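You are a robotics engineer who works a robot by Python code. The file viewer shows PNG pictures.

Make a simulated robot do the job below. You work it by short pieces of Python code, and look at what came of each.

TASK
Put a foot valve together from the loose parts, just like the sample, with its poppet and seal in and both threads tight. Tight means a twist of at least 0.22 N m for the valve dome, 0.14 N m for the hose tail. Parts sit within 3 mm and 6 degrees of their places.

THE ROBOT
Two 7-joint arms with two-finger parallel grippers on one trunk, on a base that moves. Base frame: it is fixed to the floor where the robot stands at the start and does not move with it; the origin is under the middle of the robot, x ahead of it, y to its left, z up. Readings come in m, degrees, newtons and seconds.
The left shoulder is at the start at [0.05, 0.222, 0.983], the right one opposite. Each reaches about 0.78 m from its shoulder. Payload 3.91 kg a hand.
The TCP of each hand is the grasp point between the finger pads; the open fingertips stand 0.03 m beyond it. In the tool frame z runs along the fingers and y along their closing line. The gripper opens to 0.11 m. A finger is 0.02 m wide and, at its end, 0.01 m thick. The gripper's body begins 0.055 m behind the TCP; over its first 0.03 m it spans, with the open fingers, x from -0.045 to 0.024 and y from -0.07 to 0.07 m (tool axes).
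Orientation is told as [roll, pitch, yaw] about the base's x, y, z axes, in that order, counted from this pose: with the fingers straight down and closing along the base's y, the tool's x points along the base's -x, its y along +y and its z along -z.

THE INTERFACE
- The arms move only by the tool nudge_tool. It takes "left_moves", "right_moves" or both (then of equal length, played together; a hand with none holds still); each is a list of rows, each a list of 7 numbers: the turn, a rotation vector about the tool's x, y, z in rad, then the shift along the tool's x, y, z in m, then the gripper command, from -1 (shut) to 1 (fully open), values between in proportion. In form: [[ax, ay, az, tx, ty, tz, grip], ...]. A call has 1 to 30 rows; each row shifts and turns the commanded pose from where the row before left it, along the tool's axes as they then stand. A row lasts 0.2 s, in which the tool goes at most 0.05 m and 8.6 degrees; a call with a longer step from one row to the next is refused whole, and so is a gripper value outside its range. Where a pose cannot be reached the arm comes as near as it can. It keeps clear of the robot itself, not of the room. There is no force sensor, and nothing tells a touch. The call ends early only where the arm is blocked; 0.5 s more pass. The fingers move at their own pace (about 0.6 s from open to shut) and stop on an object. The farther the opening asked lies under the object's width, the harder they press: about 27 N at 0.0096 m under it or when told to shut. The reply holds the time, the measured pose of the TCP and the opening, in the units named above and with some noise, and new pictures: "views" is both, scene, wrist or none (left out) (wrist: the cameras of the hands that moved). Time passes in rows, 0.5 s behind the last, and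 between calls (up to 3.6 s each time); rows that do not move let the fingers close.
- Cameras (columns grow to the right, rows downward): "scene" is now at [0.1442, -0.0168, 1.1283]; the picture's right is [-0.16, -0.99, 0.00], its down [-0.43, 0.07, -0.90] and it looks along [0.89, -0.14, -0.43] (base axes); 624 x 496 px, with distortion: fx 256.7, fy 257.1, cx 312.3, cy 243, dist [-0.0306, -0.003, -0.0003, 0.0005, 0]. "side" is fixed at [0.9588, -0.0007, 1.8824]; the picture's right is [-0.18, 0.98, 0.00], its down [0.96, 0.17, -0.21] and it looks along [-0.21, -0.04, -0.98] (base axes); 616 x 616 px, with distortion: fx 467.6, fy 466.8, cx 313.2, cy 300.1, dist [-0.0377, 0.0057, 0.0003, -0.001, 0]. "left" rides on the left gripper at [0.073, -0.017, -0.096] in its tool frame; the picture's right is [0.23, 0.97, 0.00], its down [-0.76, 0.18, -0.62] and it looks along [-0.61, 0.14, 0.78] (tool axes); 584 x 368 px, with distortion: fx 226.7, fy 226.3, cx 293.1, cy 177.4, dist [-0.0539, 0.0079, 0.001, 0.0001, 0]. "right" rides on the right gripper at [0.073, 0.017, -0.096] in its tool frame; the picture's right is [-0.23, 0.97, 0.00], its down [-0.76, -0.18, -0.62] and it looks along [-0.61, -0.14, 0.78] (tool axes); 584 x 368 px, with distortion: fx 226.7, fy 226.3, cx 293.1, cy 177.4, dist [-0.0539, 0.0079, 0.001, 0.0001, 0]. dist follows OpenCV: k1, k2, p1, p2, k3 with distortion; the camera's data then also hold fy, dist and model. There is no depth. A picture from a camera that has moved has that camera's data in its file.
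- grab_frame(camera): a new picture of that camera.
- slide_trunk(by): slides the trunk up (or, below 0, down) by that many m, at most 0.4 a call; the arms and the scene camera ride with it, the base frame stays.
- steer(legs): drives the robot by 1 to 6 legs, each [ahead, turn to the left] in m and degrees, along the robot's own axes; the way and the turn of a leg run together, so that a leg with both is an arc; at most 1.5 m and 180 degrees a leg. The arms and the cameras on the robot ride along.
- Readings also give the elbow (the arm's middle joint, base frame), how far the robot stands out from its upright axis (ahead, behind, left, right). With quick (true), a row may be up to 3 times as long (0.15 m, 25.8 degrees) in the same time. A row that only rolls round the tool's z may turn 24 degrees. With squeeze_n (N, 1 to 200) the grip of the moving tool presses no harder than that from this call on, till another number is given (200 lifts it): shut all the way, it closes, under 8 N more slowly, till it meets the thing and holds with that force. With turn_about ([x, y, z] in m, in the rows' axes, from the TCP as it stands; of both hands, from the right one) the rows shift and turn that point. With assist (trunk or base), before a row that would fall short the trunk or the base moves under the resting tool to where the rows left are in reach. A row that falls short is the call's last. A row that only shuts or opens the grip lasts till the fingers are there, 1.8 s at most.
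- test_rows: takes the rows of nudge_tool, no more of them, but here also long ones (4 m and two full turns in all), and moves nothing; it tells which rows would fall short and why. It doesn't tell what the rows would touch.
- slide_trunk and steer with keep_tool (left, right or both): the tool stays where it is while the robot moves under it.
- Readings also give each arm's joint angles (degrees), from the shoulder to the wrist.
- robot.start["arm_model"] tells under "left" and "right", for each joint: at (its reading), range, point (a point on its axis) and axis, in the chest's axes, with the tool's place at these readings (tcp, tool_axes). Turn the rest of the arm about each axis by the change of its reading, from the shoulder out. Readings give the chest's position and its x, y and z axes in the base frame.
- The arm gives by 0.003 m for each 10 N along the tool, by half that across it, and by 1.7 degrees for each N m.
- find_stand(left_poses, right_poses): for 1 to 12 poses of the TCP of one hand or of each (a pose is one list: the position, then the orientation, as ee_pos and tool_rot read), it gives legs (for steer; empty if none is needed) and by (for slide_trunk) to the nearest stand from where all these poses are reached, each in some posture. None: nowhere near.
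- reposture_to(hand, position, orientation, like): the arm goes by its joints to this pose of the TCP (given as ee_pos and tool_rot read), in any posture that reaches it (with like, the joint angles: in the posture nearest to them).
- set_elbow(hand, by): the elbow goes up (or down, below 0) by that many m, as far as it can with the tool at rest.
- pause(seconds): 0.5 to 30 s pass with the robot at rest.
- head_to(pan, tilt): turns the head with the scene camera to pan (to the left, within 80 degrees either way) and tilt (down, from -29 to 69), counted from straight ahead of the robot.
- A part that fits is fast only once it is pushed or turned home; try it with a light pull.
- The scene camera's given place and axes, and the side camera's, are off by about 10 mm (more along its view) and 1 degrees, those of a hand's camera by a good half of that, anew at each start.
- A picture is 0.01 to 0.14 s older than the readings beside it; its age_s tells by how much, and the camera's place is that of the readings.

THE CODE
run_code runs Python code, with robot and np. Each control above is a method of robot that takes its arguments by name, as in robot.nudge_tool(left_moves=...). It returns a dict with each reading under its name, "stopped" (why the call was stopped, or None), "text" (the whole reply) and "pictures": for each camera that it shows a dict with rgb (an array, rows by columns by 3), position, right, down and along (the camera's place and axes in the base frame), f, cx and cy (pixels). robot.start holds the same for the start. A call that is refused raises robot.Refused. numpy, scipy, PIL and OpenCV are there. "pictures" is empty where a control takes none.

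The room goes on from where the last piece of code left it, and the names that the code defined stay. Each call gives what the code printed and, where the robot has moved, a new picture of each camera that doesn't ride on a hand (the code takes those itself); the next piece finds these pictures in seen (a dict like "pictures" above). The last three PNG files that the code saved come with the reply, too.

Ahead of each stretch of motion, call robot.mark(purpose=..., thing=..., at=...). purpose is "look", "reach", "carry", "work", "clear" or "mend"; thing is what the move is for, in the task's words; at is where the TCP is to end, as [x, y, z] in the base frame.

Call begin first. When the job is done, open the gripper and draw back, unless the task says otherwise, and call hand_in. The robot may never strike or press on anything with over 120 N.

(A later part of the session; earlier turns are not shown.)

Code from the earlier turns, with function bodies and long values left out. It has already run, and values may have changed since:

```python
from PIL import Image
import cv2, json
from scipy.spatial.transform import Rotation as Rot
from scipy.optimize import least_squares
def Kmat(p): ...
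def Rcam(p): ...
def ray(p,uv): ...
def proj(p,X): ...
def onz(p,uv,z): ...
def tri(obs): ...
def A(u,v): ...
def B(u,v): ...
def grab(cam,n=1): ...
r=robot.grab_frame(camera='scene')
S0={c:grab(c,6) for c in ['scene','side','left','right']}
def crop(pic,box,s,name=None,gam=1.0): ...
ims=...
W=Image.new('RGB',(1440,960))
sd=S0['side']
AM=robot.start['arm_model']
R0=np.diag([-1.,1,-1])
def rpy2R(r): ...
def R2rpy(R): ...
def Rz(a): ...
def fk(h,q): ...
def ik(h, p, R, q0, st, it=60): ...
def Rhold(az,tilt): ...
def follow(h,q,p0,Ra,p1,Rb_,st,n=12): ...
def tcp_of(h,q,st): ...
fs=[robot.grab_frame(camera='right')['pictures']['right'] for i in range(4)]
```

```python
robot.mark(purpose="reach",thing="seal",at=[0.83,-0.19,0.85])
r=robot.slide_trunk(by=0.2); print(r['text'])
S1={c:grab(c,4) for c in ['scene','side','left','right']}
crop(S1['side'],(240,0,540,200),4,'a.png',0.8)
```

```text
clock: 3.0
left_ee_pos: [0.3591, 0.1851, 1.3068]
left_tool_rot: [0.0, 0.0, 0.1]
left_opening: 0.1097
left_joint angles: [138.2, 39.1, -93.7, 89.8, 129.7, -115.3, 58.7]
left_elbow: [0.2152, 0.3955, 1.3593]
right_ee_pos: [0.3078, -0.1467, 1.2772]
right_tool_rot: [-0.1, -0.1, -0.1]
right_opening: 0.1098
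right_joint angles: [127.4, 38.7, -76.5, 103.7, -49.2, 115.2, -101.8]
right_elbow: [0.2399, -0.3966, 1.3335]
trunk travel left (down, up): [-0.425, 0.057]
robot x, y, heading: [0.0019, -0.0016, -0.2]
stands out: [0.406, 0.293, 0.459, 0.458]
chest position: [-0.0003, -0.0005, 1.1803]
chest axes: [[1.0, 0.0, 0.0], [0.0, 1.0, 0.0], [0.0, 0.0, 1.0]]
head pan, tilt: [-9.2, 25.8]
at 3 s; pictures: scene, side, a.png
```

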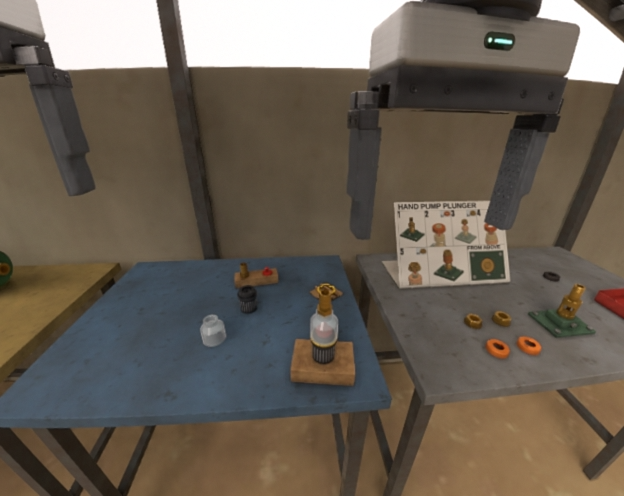

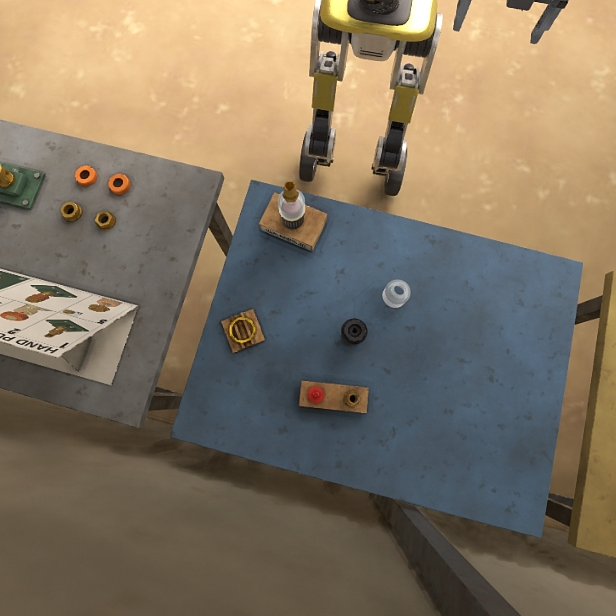

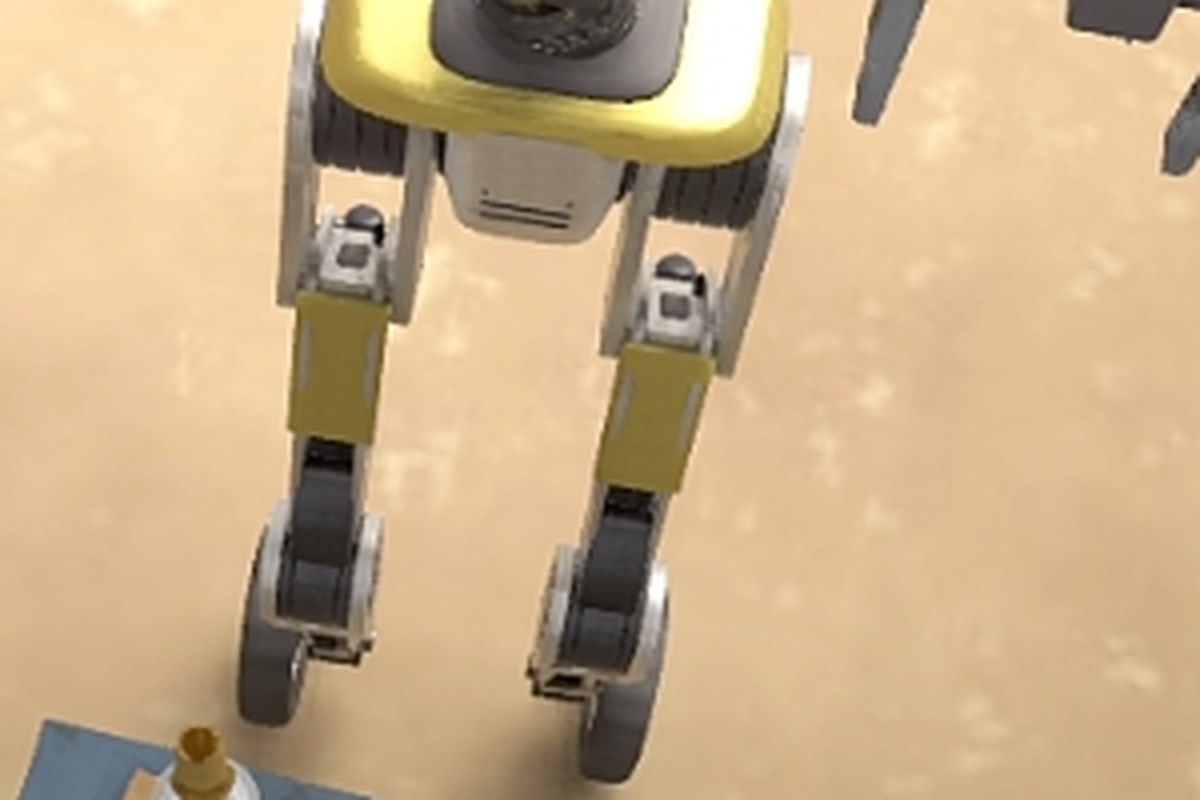

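```python
def par(uv0,uv1):
    p1=dict(sd); p1['position']=sd['position']-np.array([0,0,0.199])
    X,res=tri([(sd,(240+uv0[0]/4,uv0[1]/4)),(p1,(240+uv1[0]/4,uv1[1]/4))]); return X+[0,0,0.199],res
print('vent',par((515,292),(525,220)))
print('box low',par((515,299),(525,240)))
print('yellow',par((660,259),(680,164)))
print('shin top',par((645,395),(668,348)))
for st in [(0.33,0.15,10,1.18),(0.35,0.15,10,1.18)]:
    print(st)
    q=np.array(AM['right']['at']); p,R=tcp_of('right',q,st)
    for n,p1,yaw in [('ring',(0.83,-0.19,0.85),10),('body',(0.79,0.067,0.89),10),('pop',(0.94,0.009,0.87),0),('dome',(0.68,0.15,0.85),40),('body',(0.79,0.067,0.9),40),('tail',(0.936,0.088,0.87),20),('tailup',(0.936,0.088,0.95),20),('top',(0.79,0.067,1.0),40)]:
        R1=rpy2R([0,0,yaw]); q,e,pts=follow('right',q,p,R,p1,R1,st); p,R=p1,R1
        print(' ',n,q.round(0),round(e,4),'elbow',pts[3],'sh',pts[1])
    for az in (-40,-60,-80,-95):
        q=np.array(AM['left']['at']); p,R=tcp_of('left',q,st)
        q,e,pts=follow('left',q,p,R,(0.785,0.075,0.83),Rhold(az,15),st,20)
        print('  hold',az,q.round(0),round(e,4),'elbow',pts[3],'wrist',pts[5])
```

```text
vent (array([-1.623, -0.019, -1.124]), [array([-0.2, -0. ]), array([0.3, 0. ])])
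box low (array([-2.121, -0.018, -1.766]), [array([0., 0.]), array([-0., -0.])])
yellow (array([-1.175,  0.197, -0.441]), [array([-0.6, -0.1]), array([0.7, 0.1])])
shin top (array([-2.153,  0.359, -2.086]), [array([1. , 0.5]), array([-1. , -0.5])])
(0.33, 0.15, 10, 1.18)
  ring [  78.   68. -101.   86.  -93.   68. -161.] 0.0 elbow [ 0.588 -0.303  1.149] sh [ 0.418 -0.06   1.18 ]
  body [  82.   40.  -99.  100.  -99.   78. -118.] 0.0 elbow [ 0.682 -0.193  1.144] sh [ 0.418 -0.06   1.18 ]
  pop [  80.   29.  -96.   54.  -91.   76. -144.] 0.0 elbow [ 0.701 -0.138  1.129] sh [ 0.418 -0.06   1.18 ]
  dome [  78.   27. -104.  111. -108.   76. -122.] 0.0 elbow [ 0.701 -0.128  1.116] sh [ 0.418 -0.06   1.18 ]
  body [  85.   40. -100.  101.  -97.   77. -148.] 0.0 elbow [ 0.684 -0.193  1.155] sh [ 0.418 -0.06   1.18 ]
  tail [  80.   17.  -97.   48.  -90.   76. -159.] 0.0 elbow [ 0.711 -0.079  1.128] sh [ 0.418 -0.06   1.18 ]
  tailup [  88.   20.  -95.   54.  -88.   84. -157.] 0.0 elbow [ 0.714 -0.094  1.168] sh [ 0.418 -0.06   1.18 ]
  top [  95.   42.  -94.  104.  -87.   88. -148.] 0.0 elbow [ 0.681 -0.2    1.197] sh [ 0.418 -0.06   1.18 ]
  hold -40 [  78.   -7. -141.   83.  148.   54.  141.] 0.0 elbow [0.628 0.377 1.101] wrist [0.644 0.193 0.879]
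  hold -60 [ 43.  13. -84.  76. 125.  -3. 100.] 0.0 elbow [0.531 0.457 0.965] wrist [0.693 0.234 0.879]
  hold -80 [ 51.   9. -88.  61. 152. -31.  74.] 0.0001 elbow [0.564 0.442 0.993] wrist [0.753 0.256 0.879]
  hold -95 [ 56.  -1. -93.  41. 158. -55.  68.] 0.0 elbow [0.588 0.398 1.014] wrist [0.801 0.258 0.879]
(0.35, 0.15, 10, 1.18)
  ring [  78.   71. -102.   92.  -95.   67. -158.] 0.0 elbow [ 0.594 -0.313  1.153] sh [ 0.438 -0.06   1.18 ]
  body [  82.   42.  -99.  105. -100.   78. -115.] 0.0 elbow [ 0.699 -0.199  1.144] sh [ 0.438 -0.06   1.18 ]
  pop [  80.   33.  -96.   63.  -92.   76. -139.] 0.0 elbow [ 0.716 -0.158  1.132] sh [ 0.438 -0.06   1.18 ]
  dome [  77.   26. -105.  115. -110.   77. -118.] 0.0 elbow [ 0.721 -0.126  1.113] sh [ 0.438 -0.06   1.18 ]
  body [  85.   42. -101.  106.  -98.   77. -145.] 0.0 elbow [ 0.7   -0.199  1.155] sh [ 0.438 -0.06   1.18 ]
  tail [  81.   21.  -98.   57.  -91.   76. -154.] 0.0 elbow [ 0.729 -0.101  1.131] sh [ 0.438 -0.06   1.18 ]
  tailup [  88.   24.  -95.   63.  -89.   84. -152.] 0.0 elbow [ 0.731 -0.113  1.17 ] sh [ 0.438 -0.06   1.18 ]
  top [  95.   43.  -94.  109.  -87.   88. -145.] 0.0 elbow [ 0.697 -0.206  1.198] sh [ 0.438 -0.06   1.18 ]
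  hold -40 [  77.   -7. -141.   87.  149.   57.  139.] 0.0 elbow [0.648 0.38  1.099] wrist [0.644 0.193 0.879]
  hold -60 [ 44.  15. -89.  81. 117.   2. 111.] 0.0 elbow [0.552 0.469 0.971] wrist [0.693 0.234 0.879]
  hold -80 [ 49.  11. -88.  67. 150. -27.  75.] 0.0 elbow [0.576 0.456 0.988] wrist [0.753 0.256 0.879]
  hold -95 [ 55.   4. -93.  51. 157. -49.  69.] 0.0001 elbow [0.602 0.421 1.01 ] wrist [0.801 0.258 0.879]
at 3 s; pictures: none, as the robot has not moved
```

```python
def endpose(legs,s=(0.0,0.0,0.0)):
    x,y,h=s
    for L,a in legs:
        c=L*np.sinc(np.radians(a)/2/np.pi); x+=c*np.cos(np.radians(h+a/2)); y+=c*np.sin(np.radians(h+a/2)); h+=a
    return np.array([x,y,h])
s=least_squares(lambda v:endpose([(v[0],v[1]),(v[0],10-v[1])])[:2]-[0.335,0.15],[0.18,40]).x
legs=[[round(s[0],4),round(s[1],1)],[round(s[0],4),round(10-s[1],1)]]; print(legs)
r=robot.steer(legs=legs); print(r['text'])
S2={c:grab(c,4) for c in ['scene','side','left','right']}
crop(S2['left'],(0,0,584,368),2,'a.png'); crop(S2['right'],(0,0,584,368),2,'b.png')
```

```text
[[np.float64(0.1872), np.float64(43.2)], [np.float64(0.1872), np.float64(-33.2)]]
clock: 7.3
left_ee_pos: [0.6659, 0.3917, 1.3061]
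left_tool_rot: [0.0, 0.0, 9.4]
left_opening: 0.1097
left_joint angles: [138.1, 39.1, -93.6, 89.9, 129.6, -115.4, 58.8]
left_elbow: [0.4891, 0.5745, 1.3619]
right_ee_pos: [0.6695, 0.057, 1.2785]
right_tool_rot: [0.1, -0.1, 9.3]
right_opening: 0.1098
right_joint angles: [127.4, 38.6, -76.4, 103.5, -49.1, 115.4, -101.8]
right_elbow: [0.6463, -0.1942, 1.3302]
trunk travel left (down, up): [-0.423, 0.06]
robot x, y, heading: [0.3427, 0.1495, 9.3]
stands out: [0.406, 0.293, 0.459, 0.458]
chest position: [0.3421, 0.1504, 1.1802]
chest axes: [[0.9867, 0.1623, -0.0003], [-0.1623, 0.9867, 0.0001], [0.0003, -0.0001, 1.0]]
head pan, tilt: [-9.2, 25.8]
at 7 s; pictures: scene, side, a.png, b.png
```

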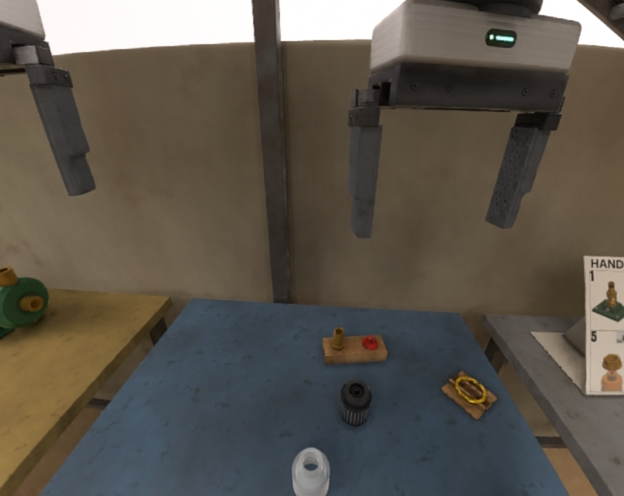

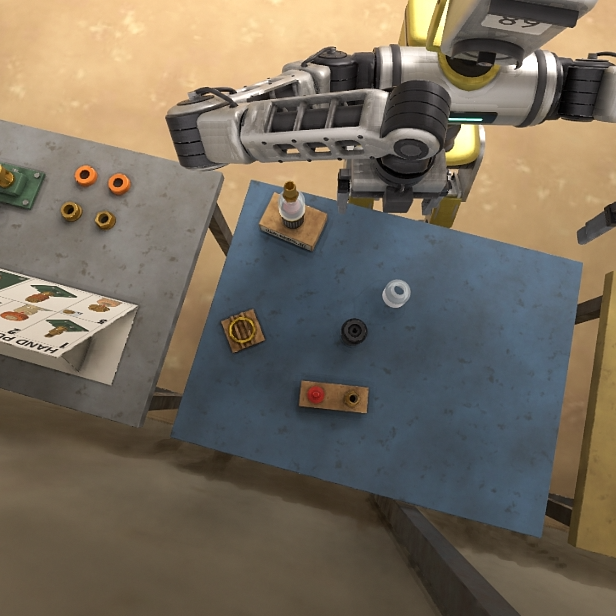

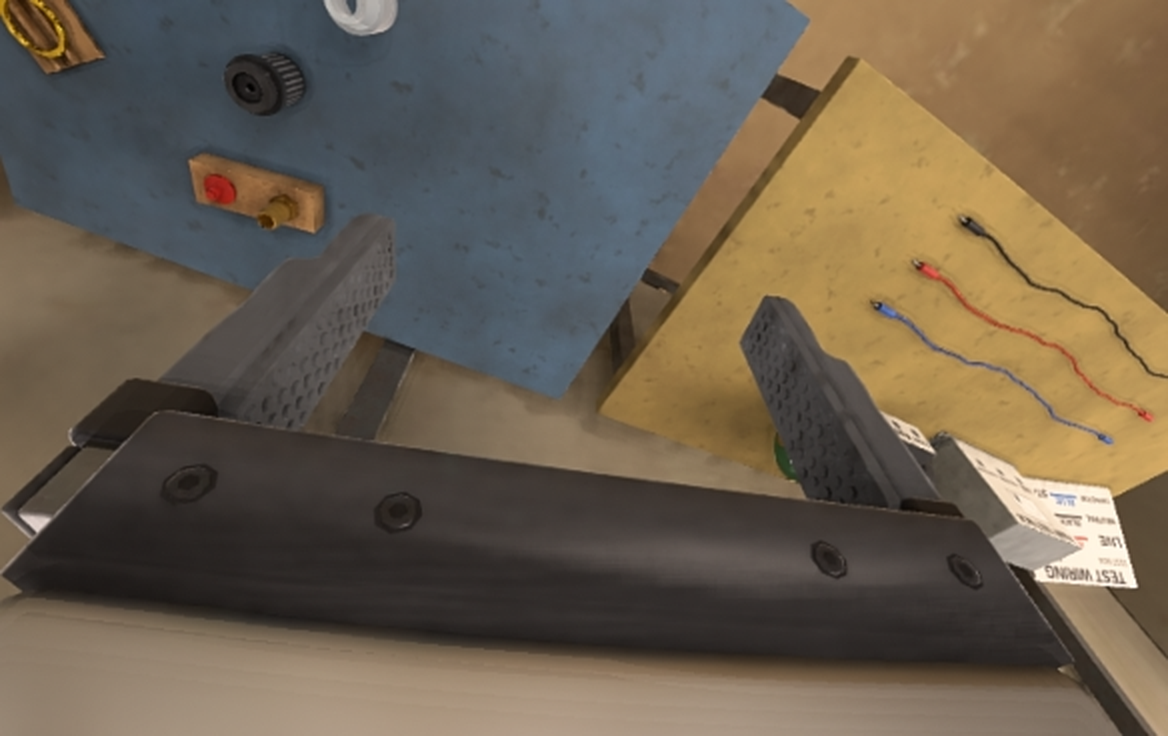

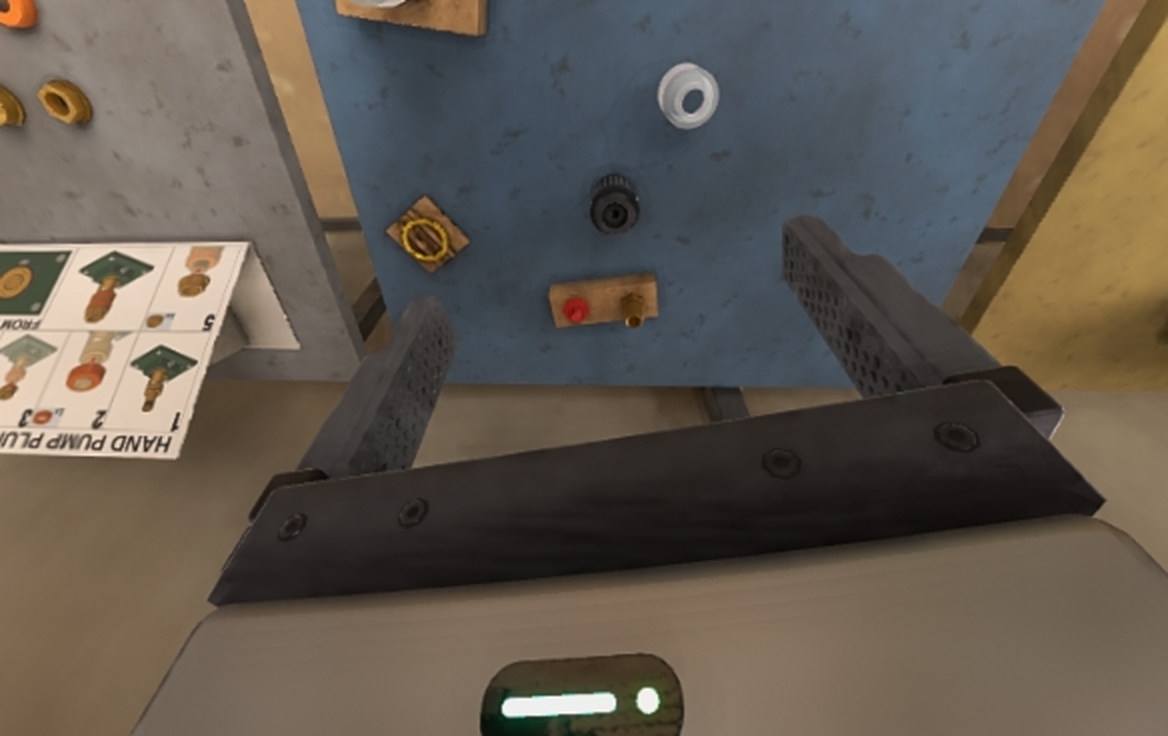

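```python
np.set_printoptions(precision=4,suppress=True,linewidth=170)
robot.mark(purpose="look",thing="valve parts",at=[0.6695,0.057,1.2785])
r=robot.head_to(pan=-26,tilt=54); print(r['text'])
S3={c:grab(c,4) for c in ['scene','side','left','right']}
for c in ['right','left','scene']:
    for S in (S0,S1,S2,S3): print(c,S[c]['position'],S[c]['along'],S[c]['right'])
crop(S3['scene'],(200,130,460,340),5,'a.png',0.8)
```

```text
clock: 8.6
left_ee_pos: [0.666, 0.3917, 1.3062]
left_tool_rot: [0.0, 0.0, 9.4]
left_opening: 0.1097
left_joint angles: [138.1, 39.1, -93.6, 89.8, 129.6, -115.4, 58.8]
left_elbow: [0.4891, 0.5745, 1.3619]
right_ee_pos: [0.6695, 0.057, 1.2787]
right_tool_rot: [0.1, -0.1, 9.3]
right_opening: 0.1098
right_joint angles: [127.4, 38.6, -76.4, 103.5, -49.1, 115.4, -101.8]
right_elbow: [0.6463, -0.1942, 1.3302]
trunk travel left (down, up): [-0.423, 0.06]
robot x, y, heading: [0.343, 0.1495, 9.3]
stands out: [0.405, 0.293, 0.459, 0.458]
chest position: [0.3421, 0.1505, 1.1802]
chest axes: [[0.9868, 0.1619, 0.0], [-0.1619, 0.9868, 0.0], [0.0, 0.0, 1.0]]
head pan, tilt: [-25.0, 52.4]
right [ 0.2363 -0.1298  1.1744] [ 0.6061 -0.1419 -0.7826] [ 0.2273  0.9739 -0.0005]
right [ 0.2342 -0.1281  1.3728] [ 0.6064 -0.1424 -0.7823] [ 0.227   0.9739 -0.0013]
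right [0.5943 0.0619 1.3741] [ 0.6208 -0.0417 -0.7829] [ 0.0662  0.9978 -0.0007]
right [0.5943 0.0619 1.3743] [ 0.6211 -0.0419 -0.7826] [ 0.0667  0.9978 -0.0005]
left [0.285  0.1687 1.2014] [ 0.6078  0.1408 -0.7816] [-0.2284  0.9736 -0.0022]
left [0.2864 0.1687 1.4   ] [ 0.6071  0.1426 -0.7817] [-0.2281  0.9736  0.0005]
left [0.5968 0.3625 1.402 ] [ 0.5759  0.2386 -0.782 ] [-0.3825  0.9239  0.0002]
left [0.5969 0.3625 1.4021] [ 0.576   0.2384 -0.782 ] [-0.3822  0.9241  0.0001]
scene [ 0.1442 -0.0168  1.1283] [ 0.8889 -0.1435 -0.435 ] [-0.1594 -0.9872  0.    ]
scene [ 0.1442 -0.0168  1.3258] [ 0.8889 -0.1435 -0.435 ] [-0.1594 -0.9872  0.    ]
scene [0.4867 0.1579 1.3258] [ 0.9003  0.0026 -0.4354] [ 0.0029 -1.     -0.0001]
scene [0.4621 0.1351 1.2812] [ 0.588  -0.1647 -0.7919] [-0.2696 -0.963   0.    ]
at 9 s; pictures: scene, side, a.png
```

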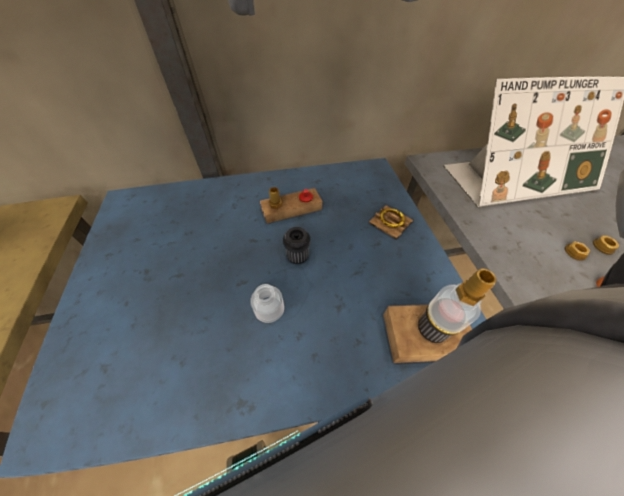

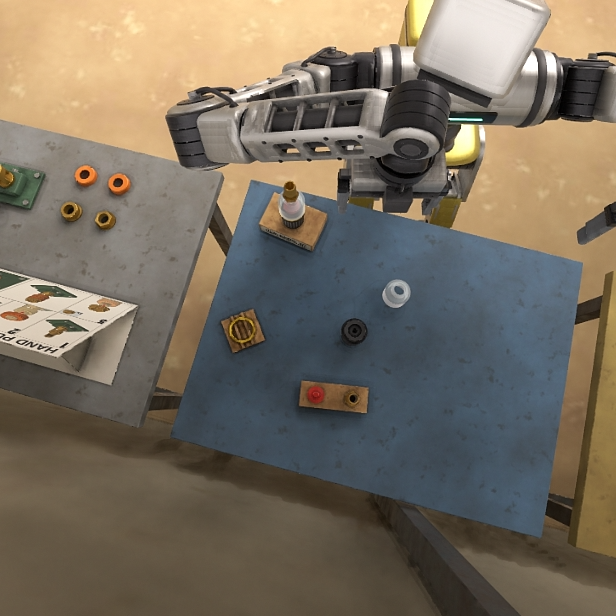

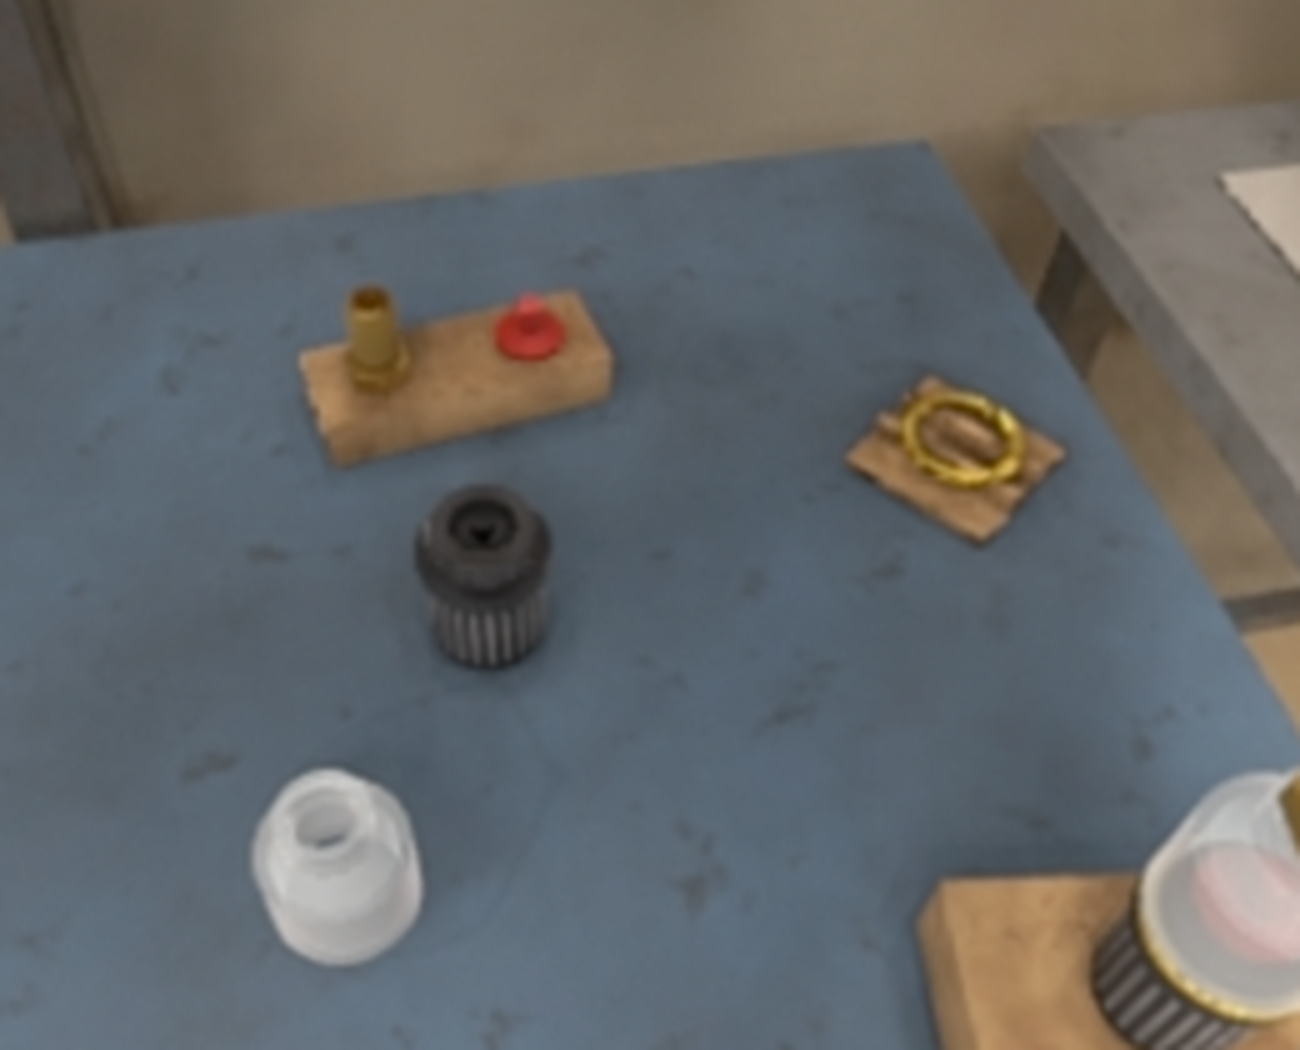

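```python
from PIL import ImageDraw
def toolpose(r,h): return np.array(r[h+'_ee_pos'],float),rpy2R(r[h+'_tool_rot'])
r3=r
NOM={}
for h in ('left','right'):
    p,R=toolpose(robot.start,h); c=S0[h]; a=(R.T@(c['position']-p),R.T@Rcam(c))
    p,R=toolpose(r3,h); c=S3[h]; b=(R.T@(c['position']-p),R.T@Rcam(c))
    print(h,a[0],b[0]); print(a[1].T); print(b[1].T)
    NOM[h]=(np.array([0.073,0.017 if h=='right' else -0.017,-0.096]),Rot.from_matrix([a[1],b[1]]).mean().as_matrix())
def camdict(base,p,R):
    d=dict(base); d['position']=np.array(p); d['right'],d['down'],d['along']=R[:,0],R[:,1],R[:,2]; return d
def overlay(pic,box,s,curves,name=None,gam=0.8,pts=None):
    im=crop(pic,box,s,None,gam); d=ImageDraw.Draw(im)
    for c in curves:
        col=(0,255,0)
        if isinstance(c,tuple): c,col=c
        uv=(proj(pic,c)+0.5-np.array(box[:2]))*s
        if len(uv)==1: d.ellipse([uv[0,0]-2,uv[0,1]-2,uv[0,0]+2,uv[0,1]+2],outline=col)
        else: d.line([tuple(x) for x in uv],fill=col,width=1)
    if name: im.save(name)
    return im
def seg(*P):
    return np.vstack([np.linspace(P[i],P[i+1],10) for i in range(len(P)-1)])
def fingers(o):
    return [seg([0.01,s*o/2,-0.05],[0.01,s*o/2,0.03],[-0.01,s*o/2,0.03],[-0.01,s*o/2,-0.05]) for s in(-1,1)]+[seg([0.01,s*o/2,0.03],[0.01,s*(o/2+0.01),0.03]) for s in(-1,1)]
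def tile(ims,name,cols=2):
    w=max(i.width for i in ims);h=max(i.height for i in ims); rows=(len(ims)+cols-1)//cols
    W=Image.new('RGB',(w*cols,h*rows))
    for i,im in enumerate(ims): W.paste(im,((i%cols)*w,(i//cols)*h))
    W.save(name)
c=camdict(S0['right'],*NOM['right'])
tile([overlay(c,(150,135,250,245),7,fingers(0.1098),gam=0.6),overlay(c,(380,95,480,205),7,fingers(0.1098),gam=0.6)],'a.png')
c=camdict(S3['left'],*NOM['left'])
tile([overlay(c,(110,95,210,215),7,fingers(0.1098),gam=0.6),overlay(c,(360,135,460,255),7,fingers(0.1098),gam=0.6)],'b.png')
tile([crop(S2['scene'],(330,80,400,250),5,None,0.6),crop(S2['scene'],(470,80,570,250),5,None,0.6),crop(S2['scene'],(10,40,110,210),5,None,0.6)],'c.png',3)
```

```text
left [ 0.0734 -0.016  -0.0952] [ 0.0729 -0.0175 -0.0959]
[[ 0.2267  0.974   0.0022]
 [-0.7609  0.1785 -0.6238]
 [-0.608   0.1397  0.7816]]
[[ 0.2262  0.9741 -0.0001]
 [-0.7617  0.1768 -0.6233]
 [-0.6071  0.1411  0.782 ]]
right [ 0.071   0.0157 -0.0963] [ 0.0733  0.0172 -0.0957]
[[-0.2256  0.9742 -0.0008]
 [-0.7636 -0.1773 -0.6209]
 [-0.605  -0.1395  0.7839]]
[[-0.2271  0.9739  0.0026]
 [-0.7633 -0.1763 -0.6215]
 [-0.6048 -0.1431  0.7834]]
at 9 s; pictures: a.png, b.png, c.png
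```

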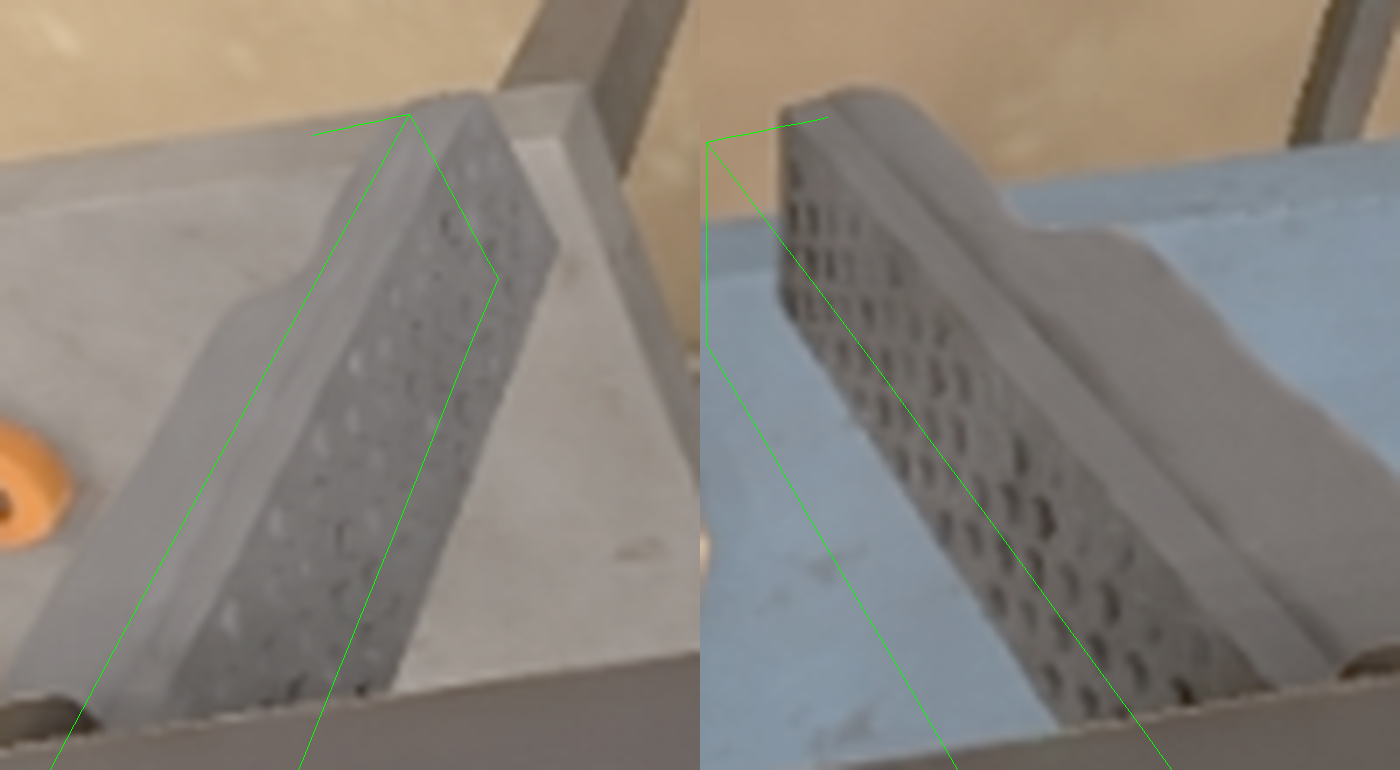

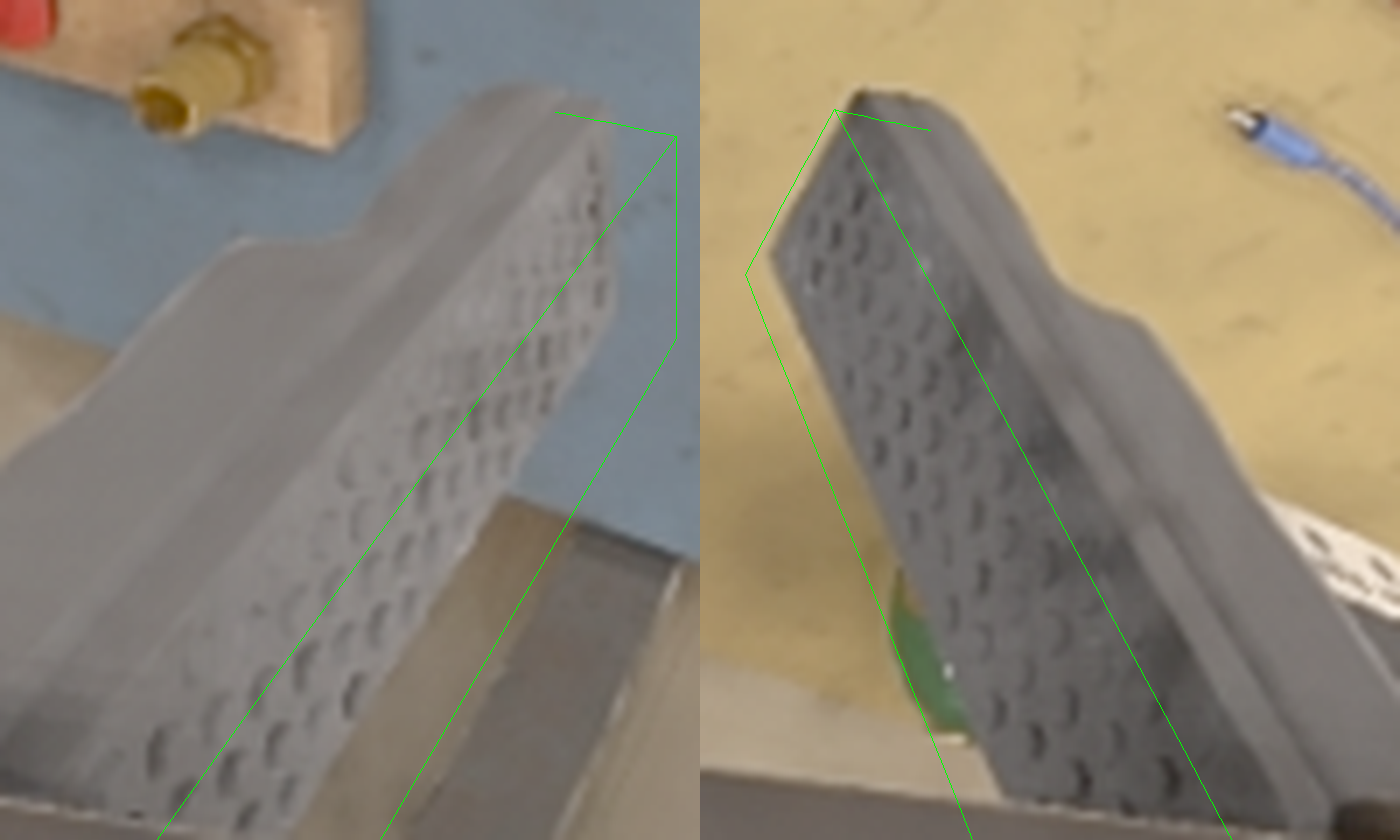

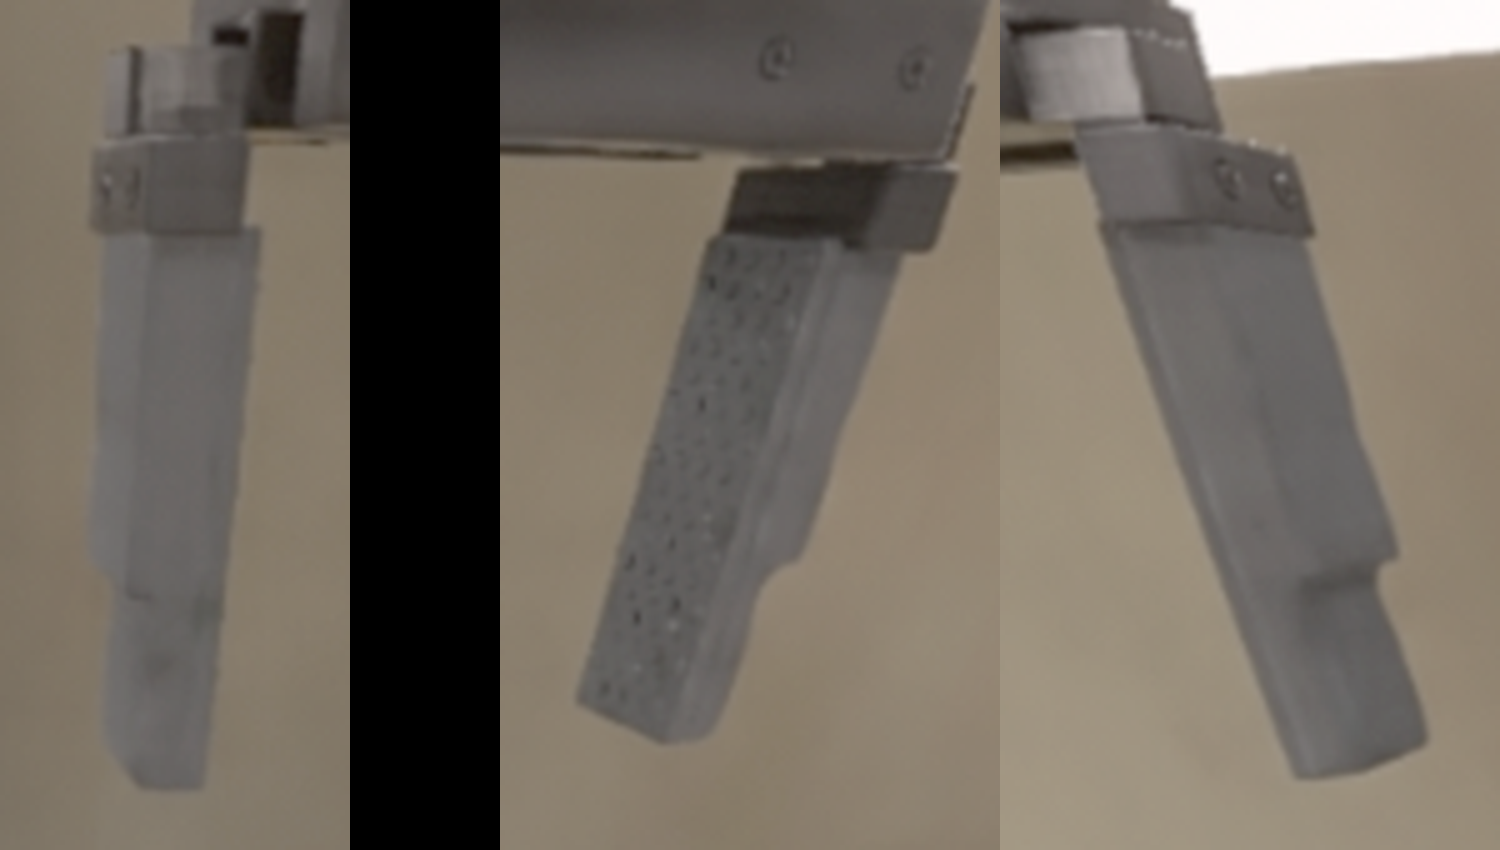

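```python
import time
from scipy.sparse import lil_matrix
from scipy.ndimage import gaussian_filter, maximum_filter
def uvc(box,s,u,v): return np.array([box[0]+u/s-0.5,box[1]+v/s-0.5])
def fastproj(I,p,R,X):
    Xc=(np.atleast_2d(X)-p)@R; x=Xc[:,0]/Xc[:,2]; y=Xc[:,1]/Xc[:,2]; k1,k2,p1,p2,k3=I['dist']; r2=x*x+y*y
    g=1+k1*r2+k2*r2*r2+k3*r2**3
    return np.stack([I['f']*(x*g+2*p1*x*y+p2*(r2+2*x*x))+I['cx'],I['fy']*(y*g+p1*(r2+2*y*y)+2*p2*x*y)+I['cy']],1)
def rv(v): return Rot.from_rotvec(v).as_matrix()
FR=[]
MNT={c:np.zeros(6) for c in ['scene','side','left','right']}
def addframe(name,cam,pic,rd=None):
    p,R=np.array(pic['position']),Rcam(pic)
    f=dict(name=name,cam=cam,pic=pic,dev=np.zeros(6))
    if cam in('left','right'):
        tp,tR=toolpose(rd,cam); f['tool']=(tp,tR); f['open']=rd[cam+'_opening']
        p=0.25*p+0.75*(tp+tR@NOM[cam][0]); R=Rot.from_matrix([R,tR@NOM[cam][1]]).mean().as_matrix()
    f['p0'],f['R0']=p,R; FR.append(f); return f
def fpose(f,m=None,d=None):
    m=MNT[f['cam']] if m is None else m; d=f['dev'] if d is None else d
    return f['p0']+f['R0']@m[:3]+d[:3], rv(d[3:])@f['R0']@rv(m[3:])
def fcam(f): return camdict(f['pic'],*fpose(f))
def mount(h,m=None):
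    m=MNT[h] if m is None else m
    return NOM[h][0]+NOM[h][1]@m[:3], NOM[h][1]@rv(m[3:])
def tcam(f): return camdict(f['pic'],*mount(f['cam']))
rd1={'left_ee_pos':[0.3591,0.1851,1.3068],'left_tool_rot':[0,0,0.1],'right_ee_pos':[0.3078,-0.1467,1.2772],'right_tool_rot':[-0.1,-0.1,-0.1],'left_opening':0.1097,'right_opening':0.1098}
addframe('side0','side',S0['side']); addframe('sc0','scene',S0['scene']); addframe('sc1','scene',S1['scene']); addframe('sc2','scene',S2['scene']); addframe('sc3','scene',S3['scene'])
for h in('left','right'):
    addframe(h+'0',h,S0[h],robot.start); addframe(h+'1',h,S1[h],rd1); addframe(h+'3',h,S3[h],r3)
ZT=0.797
GX0,GY0,GS=0.44,-0.31,0.001
gx,gy=np.meshgrid(GX0+np.arange(730)*GS,GY0+np.arange(920)*GS,indexing='ij')
def ortho(f):
    p,R=fpose(f); X=np.stack([gx.ravel(),gy.ravel(),np.full(gx.size,ZT)],1)
    Xc=(X-p)@R; ok=(Xc[:,2]>0.02)&((Xc[:,0]**2+Xc[:,1]**2)<2.9*Xc[:,2]**2)
    uv=fastproj(f['pic'],p,R,X); uv[~ok]=-100; uv=uv.astype(np.float32).reshape(*gx.shape,2)
    a=f['pic']['rgb'].astype(np.float32)
    b=cv2.GaussianBlur(a,(0,0),1.0)
    m=((b[...,2]>b[...,0]*1.12+2)&(b[...,2]>b[...,1]*1.0)).astype(np.uint8)
    m=cv2.morphologyEx(m,cv2.MORPH_CLOSE,np.ones((7,7),np.uint8)); m=cv2.erode(m,np.ones((5,5),np.uint8),borderValue=0)
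    g=cv2.remap(np.log(a[...,1]+a[...,2]+10),uv[...,0],uv[...,1],cv2.INTER_CUBIC)
    M=cv2.remap(m.astype(np.float32),uv[...,0],uv[...,1],cv2.INTER_NEAREST)
    def sm(s): return cv2.GaussianBlur(g*M,(0,0),s)/(cv2.GaussianBlur(M,(0,0),s)+1e-6)
    return ((sm(1.5)-sm(7))*M).astype(np.float32),M
ims=[]
for f in FR:
    f['o'],f['M']=ortho(f); ims.append(Image.fromarray(np.clip(128+f['o']*1500,0,255).astype(np.uint8)).convert('RGB').resize((460,365)))
tile(ims,'a.png',3)
```

```text
at 9 s; pictures: a.png
```

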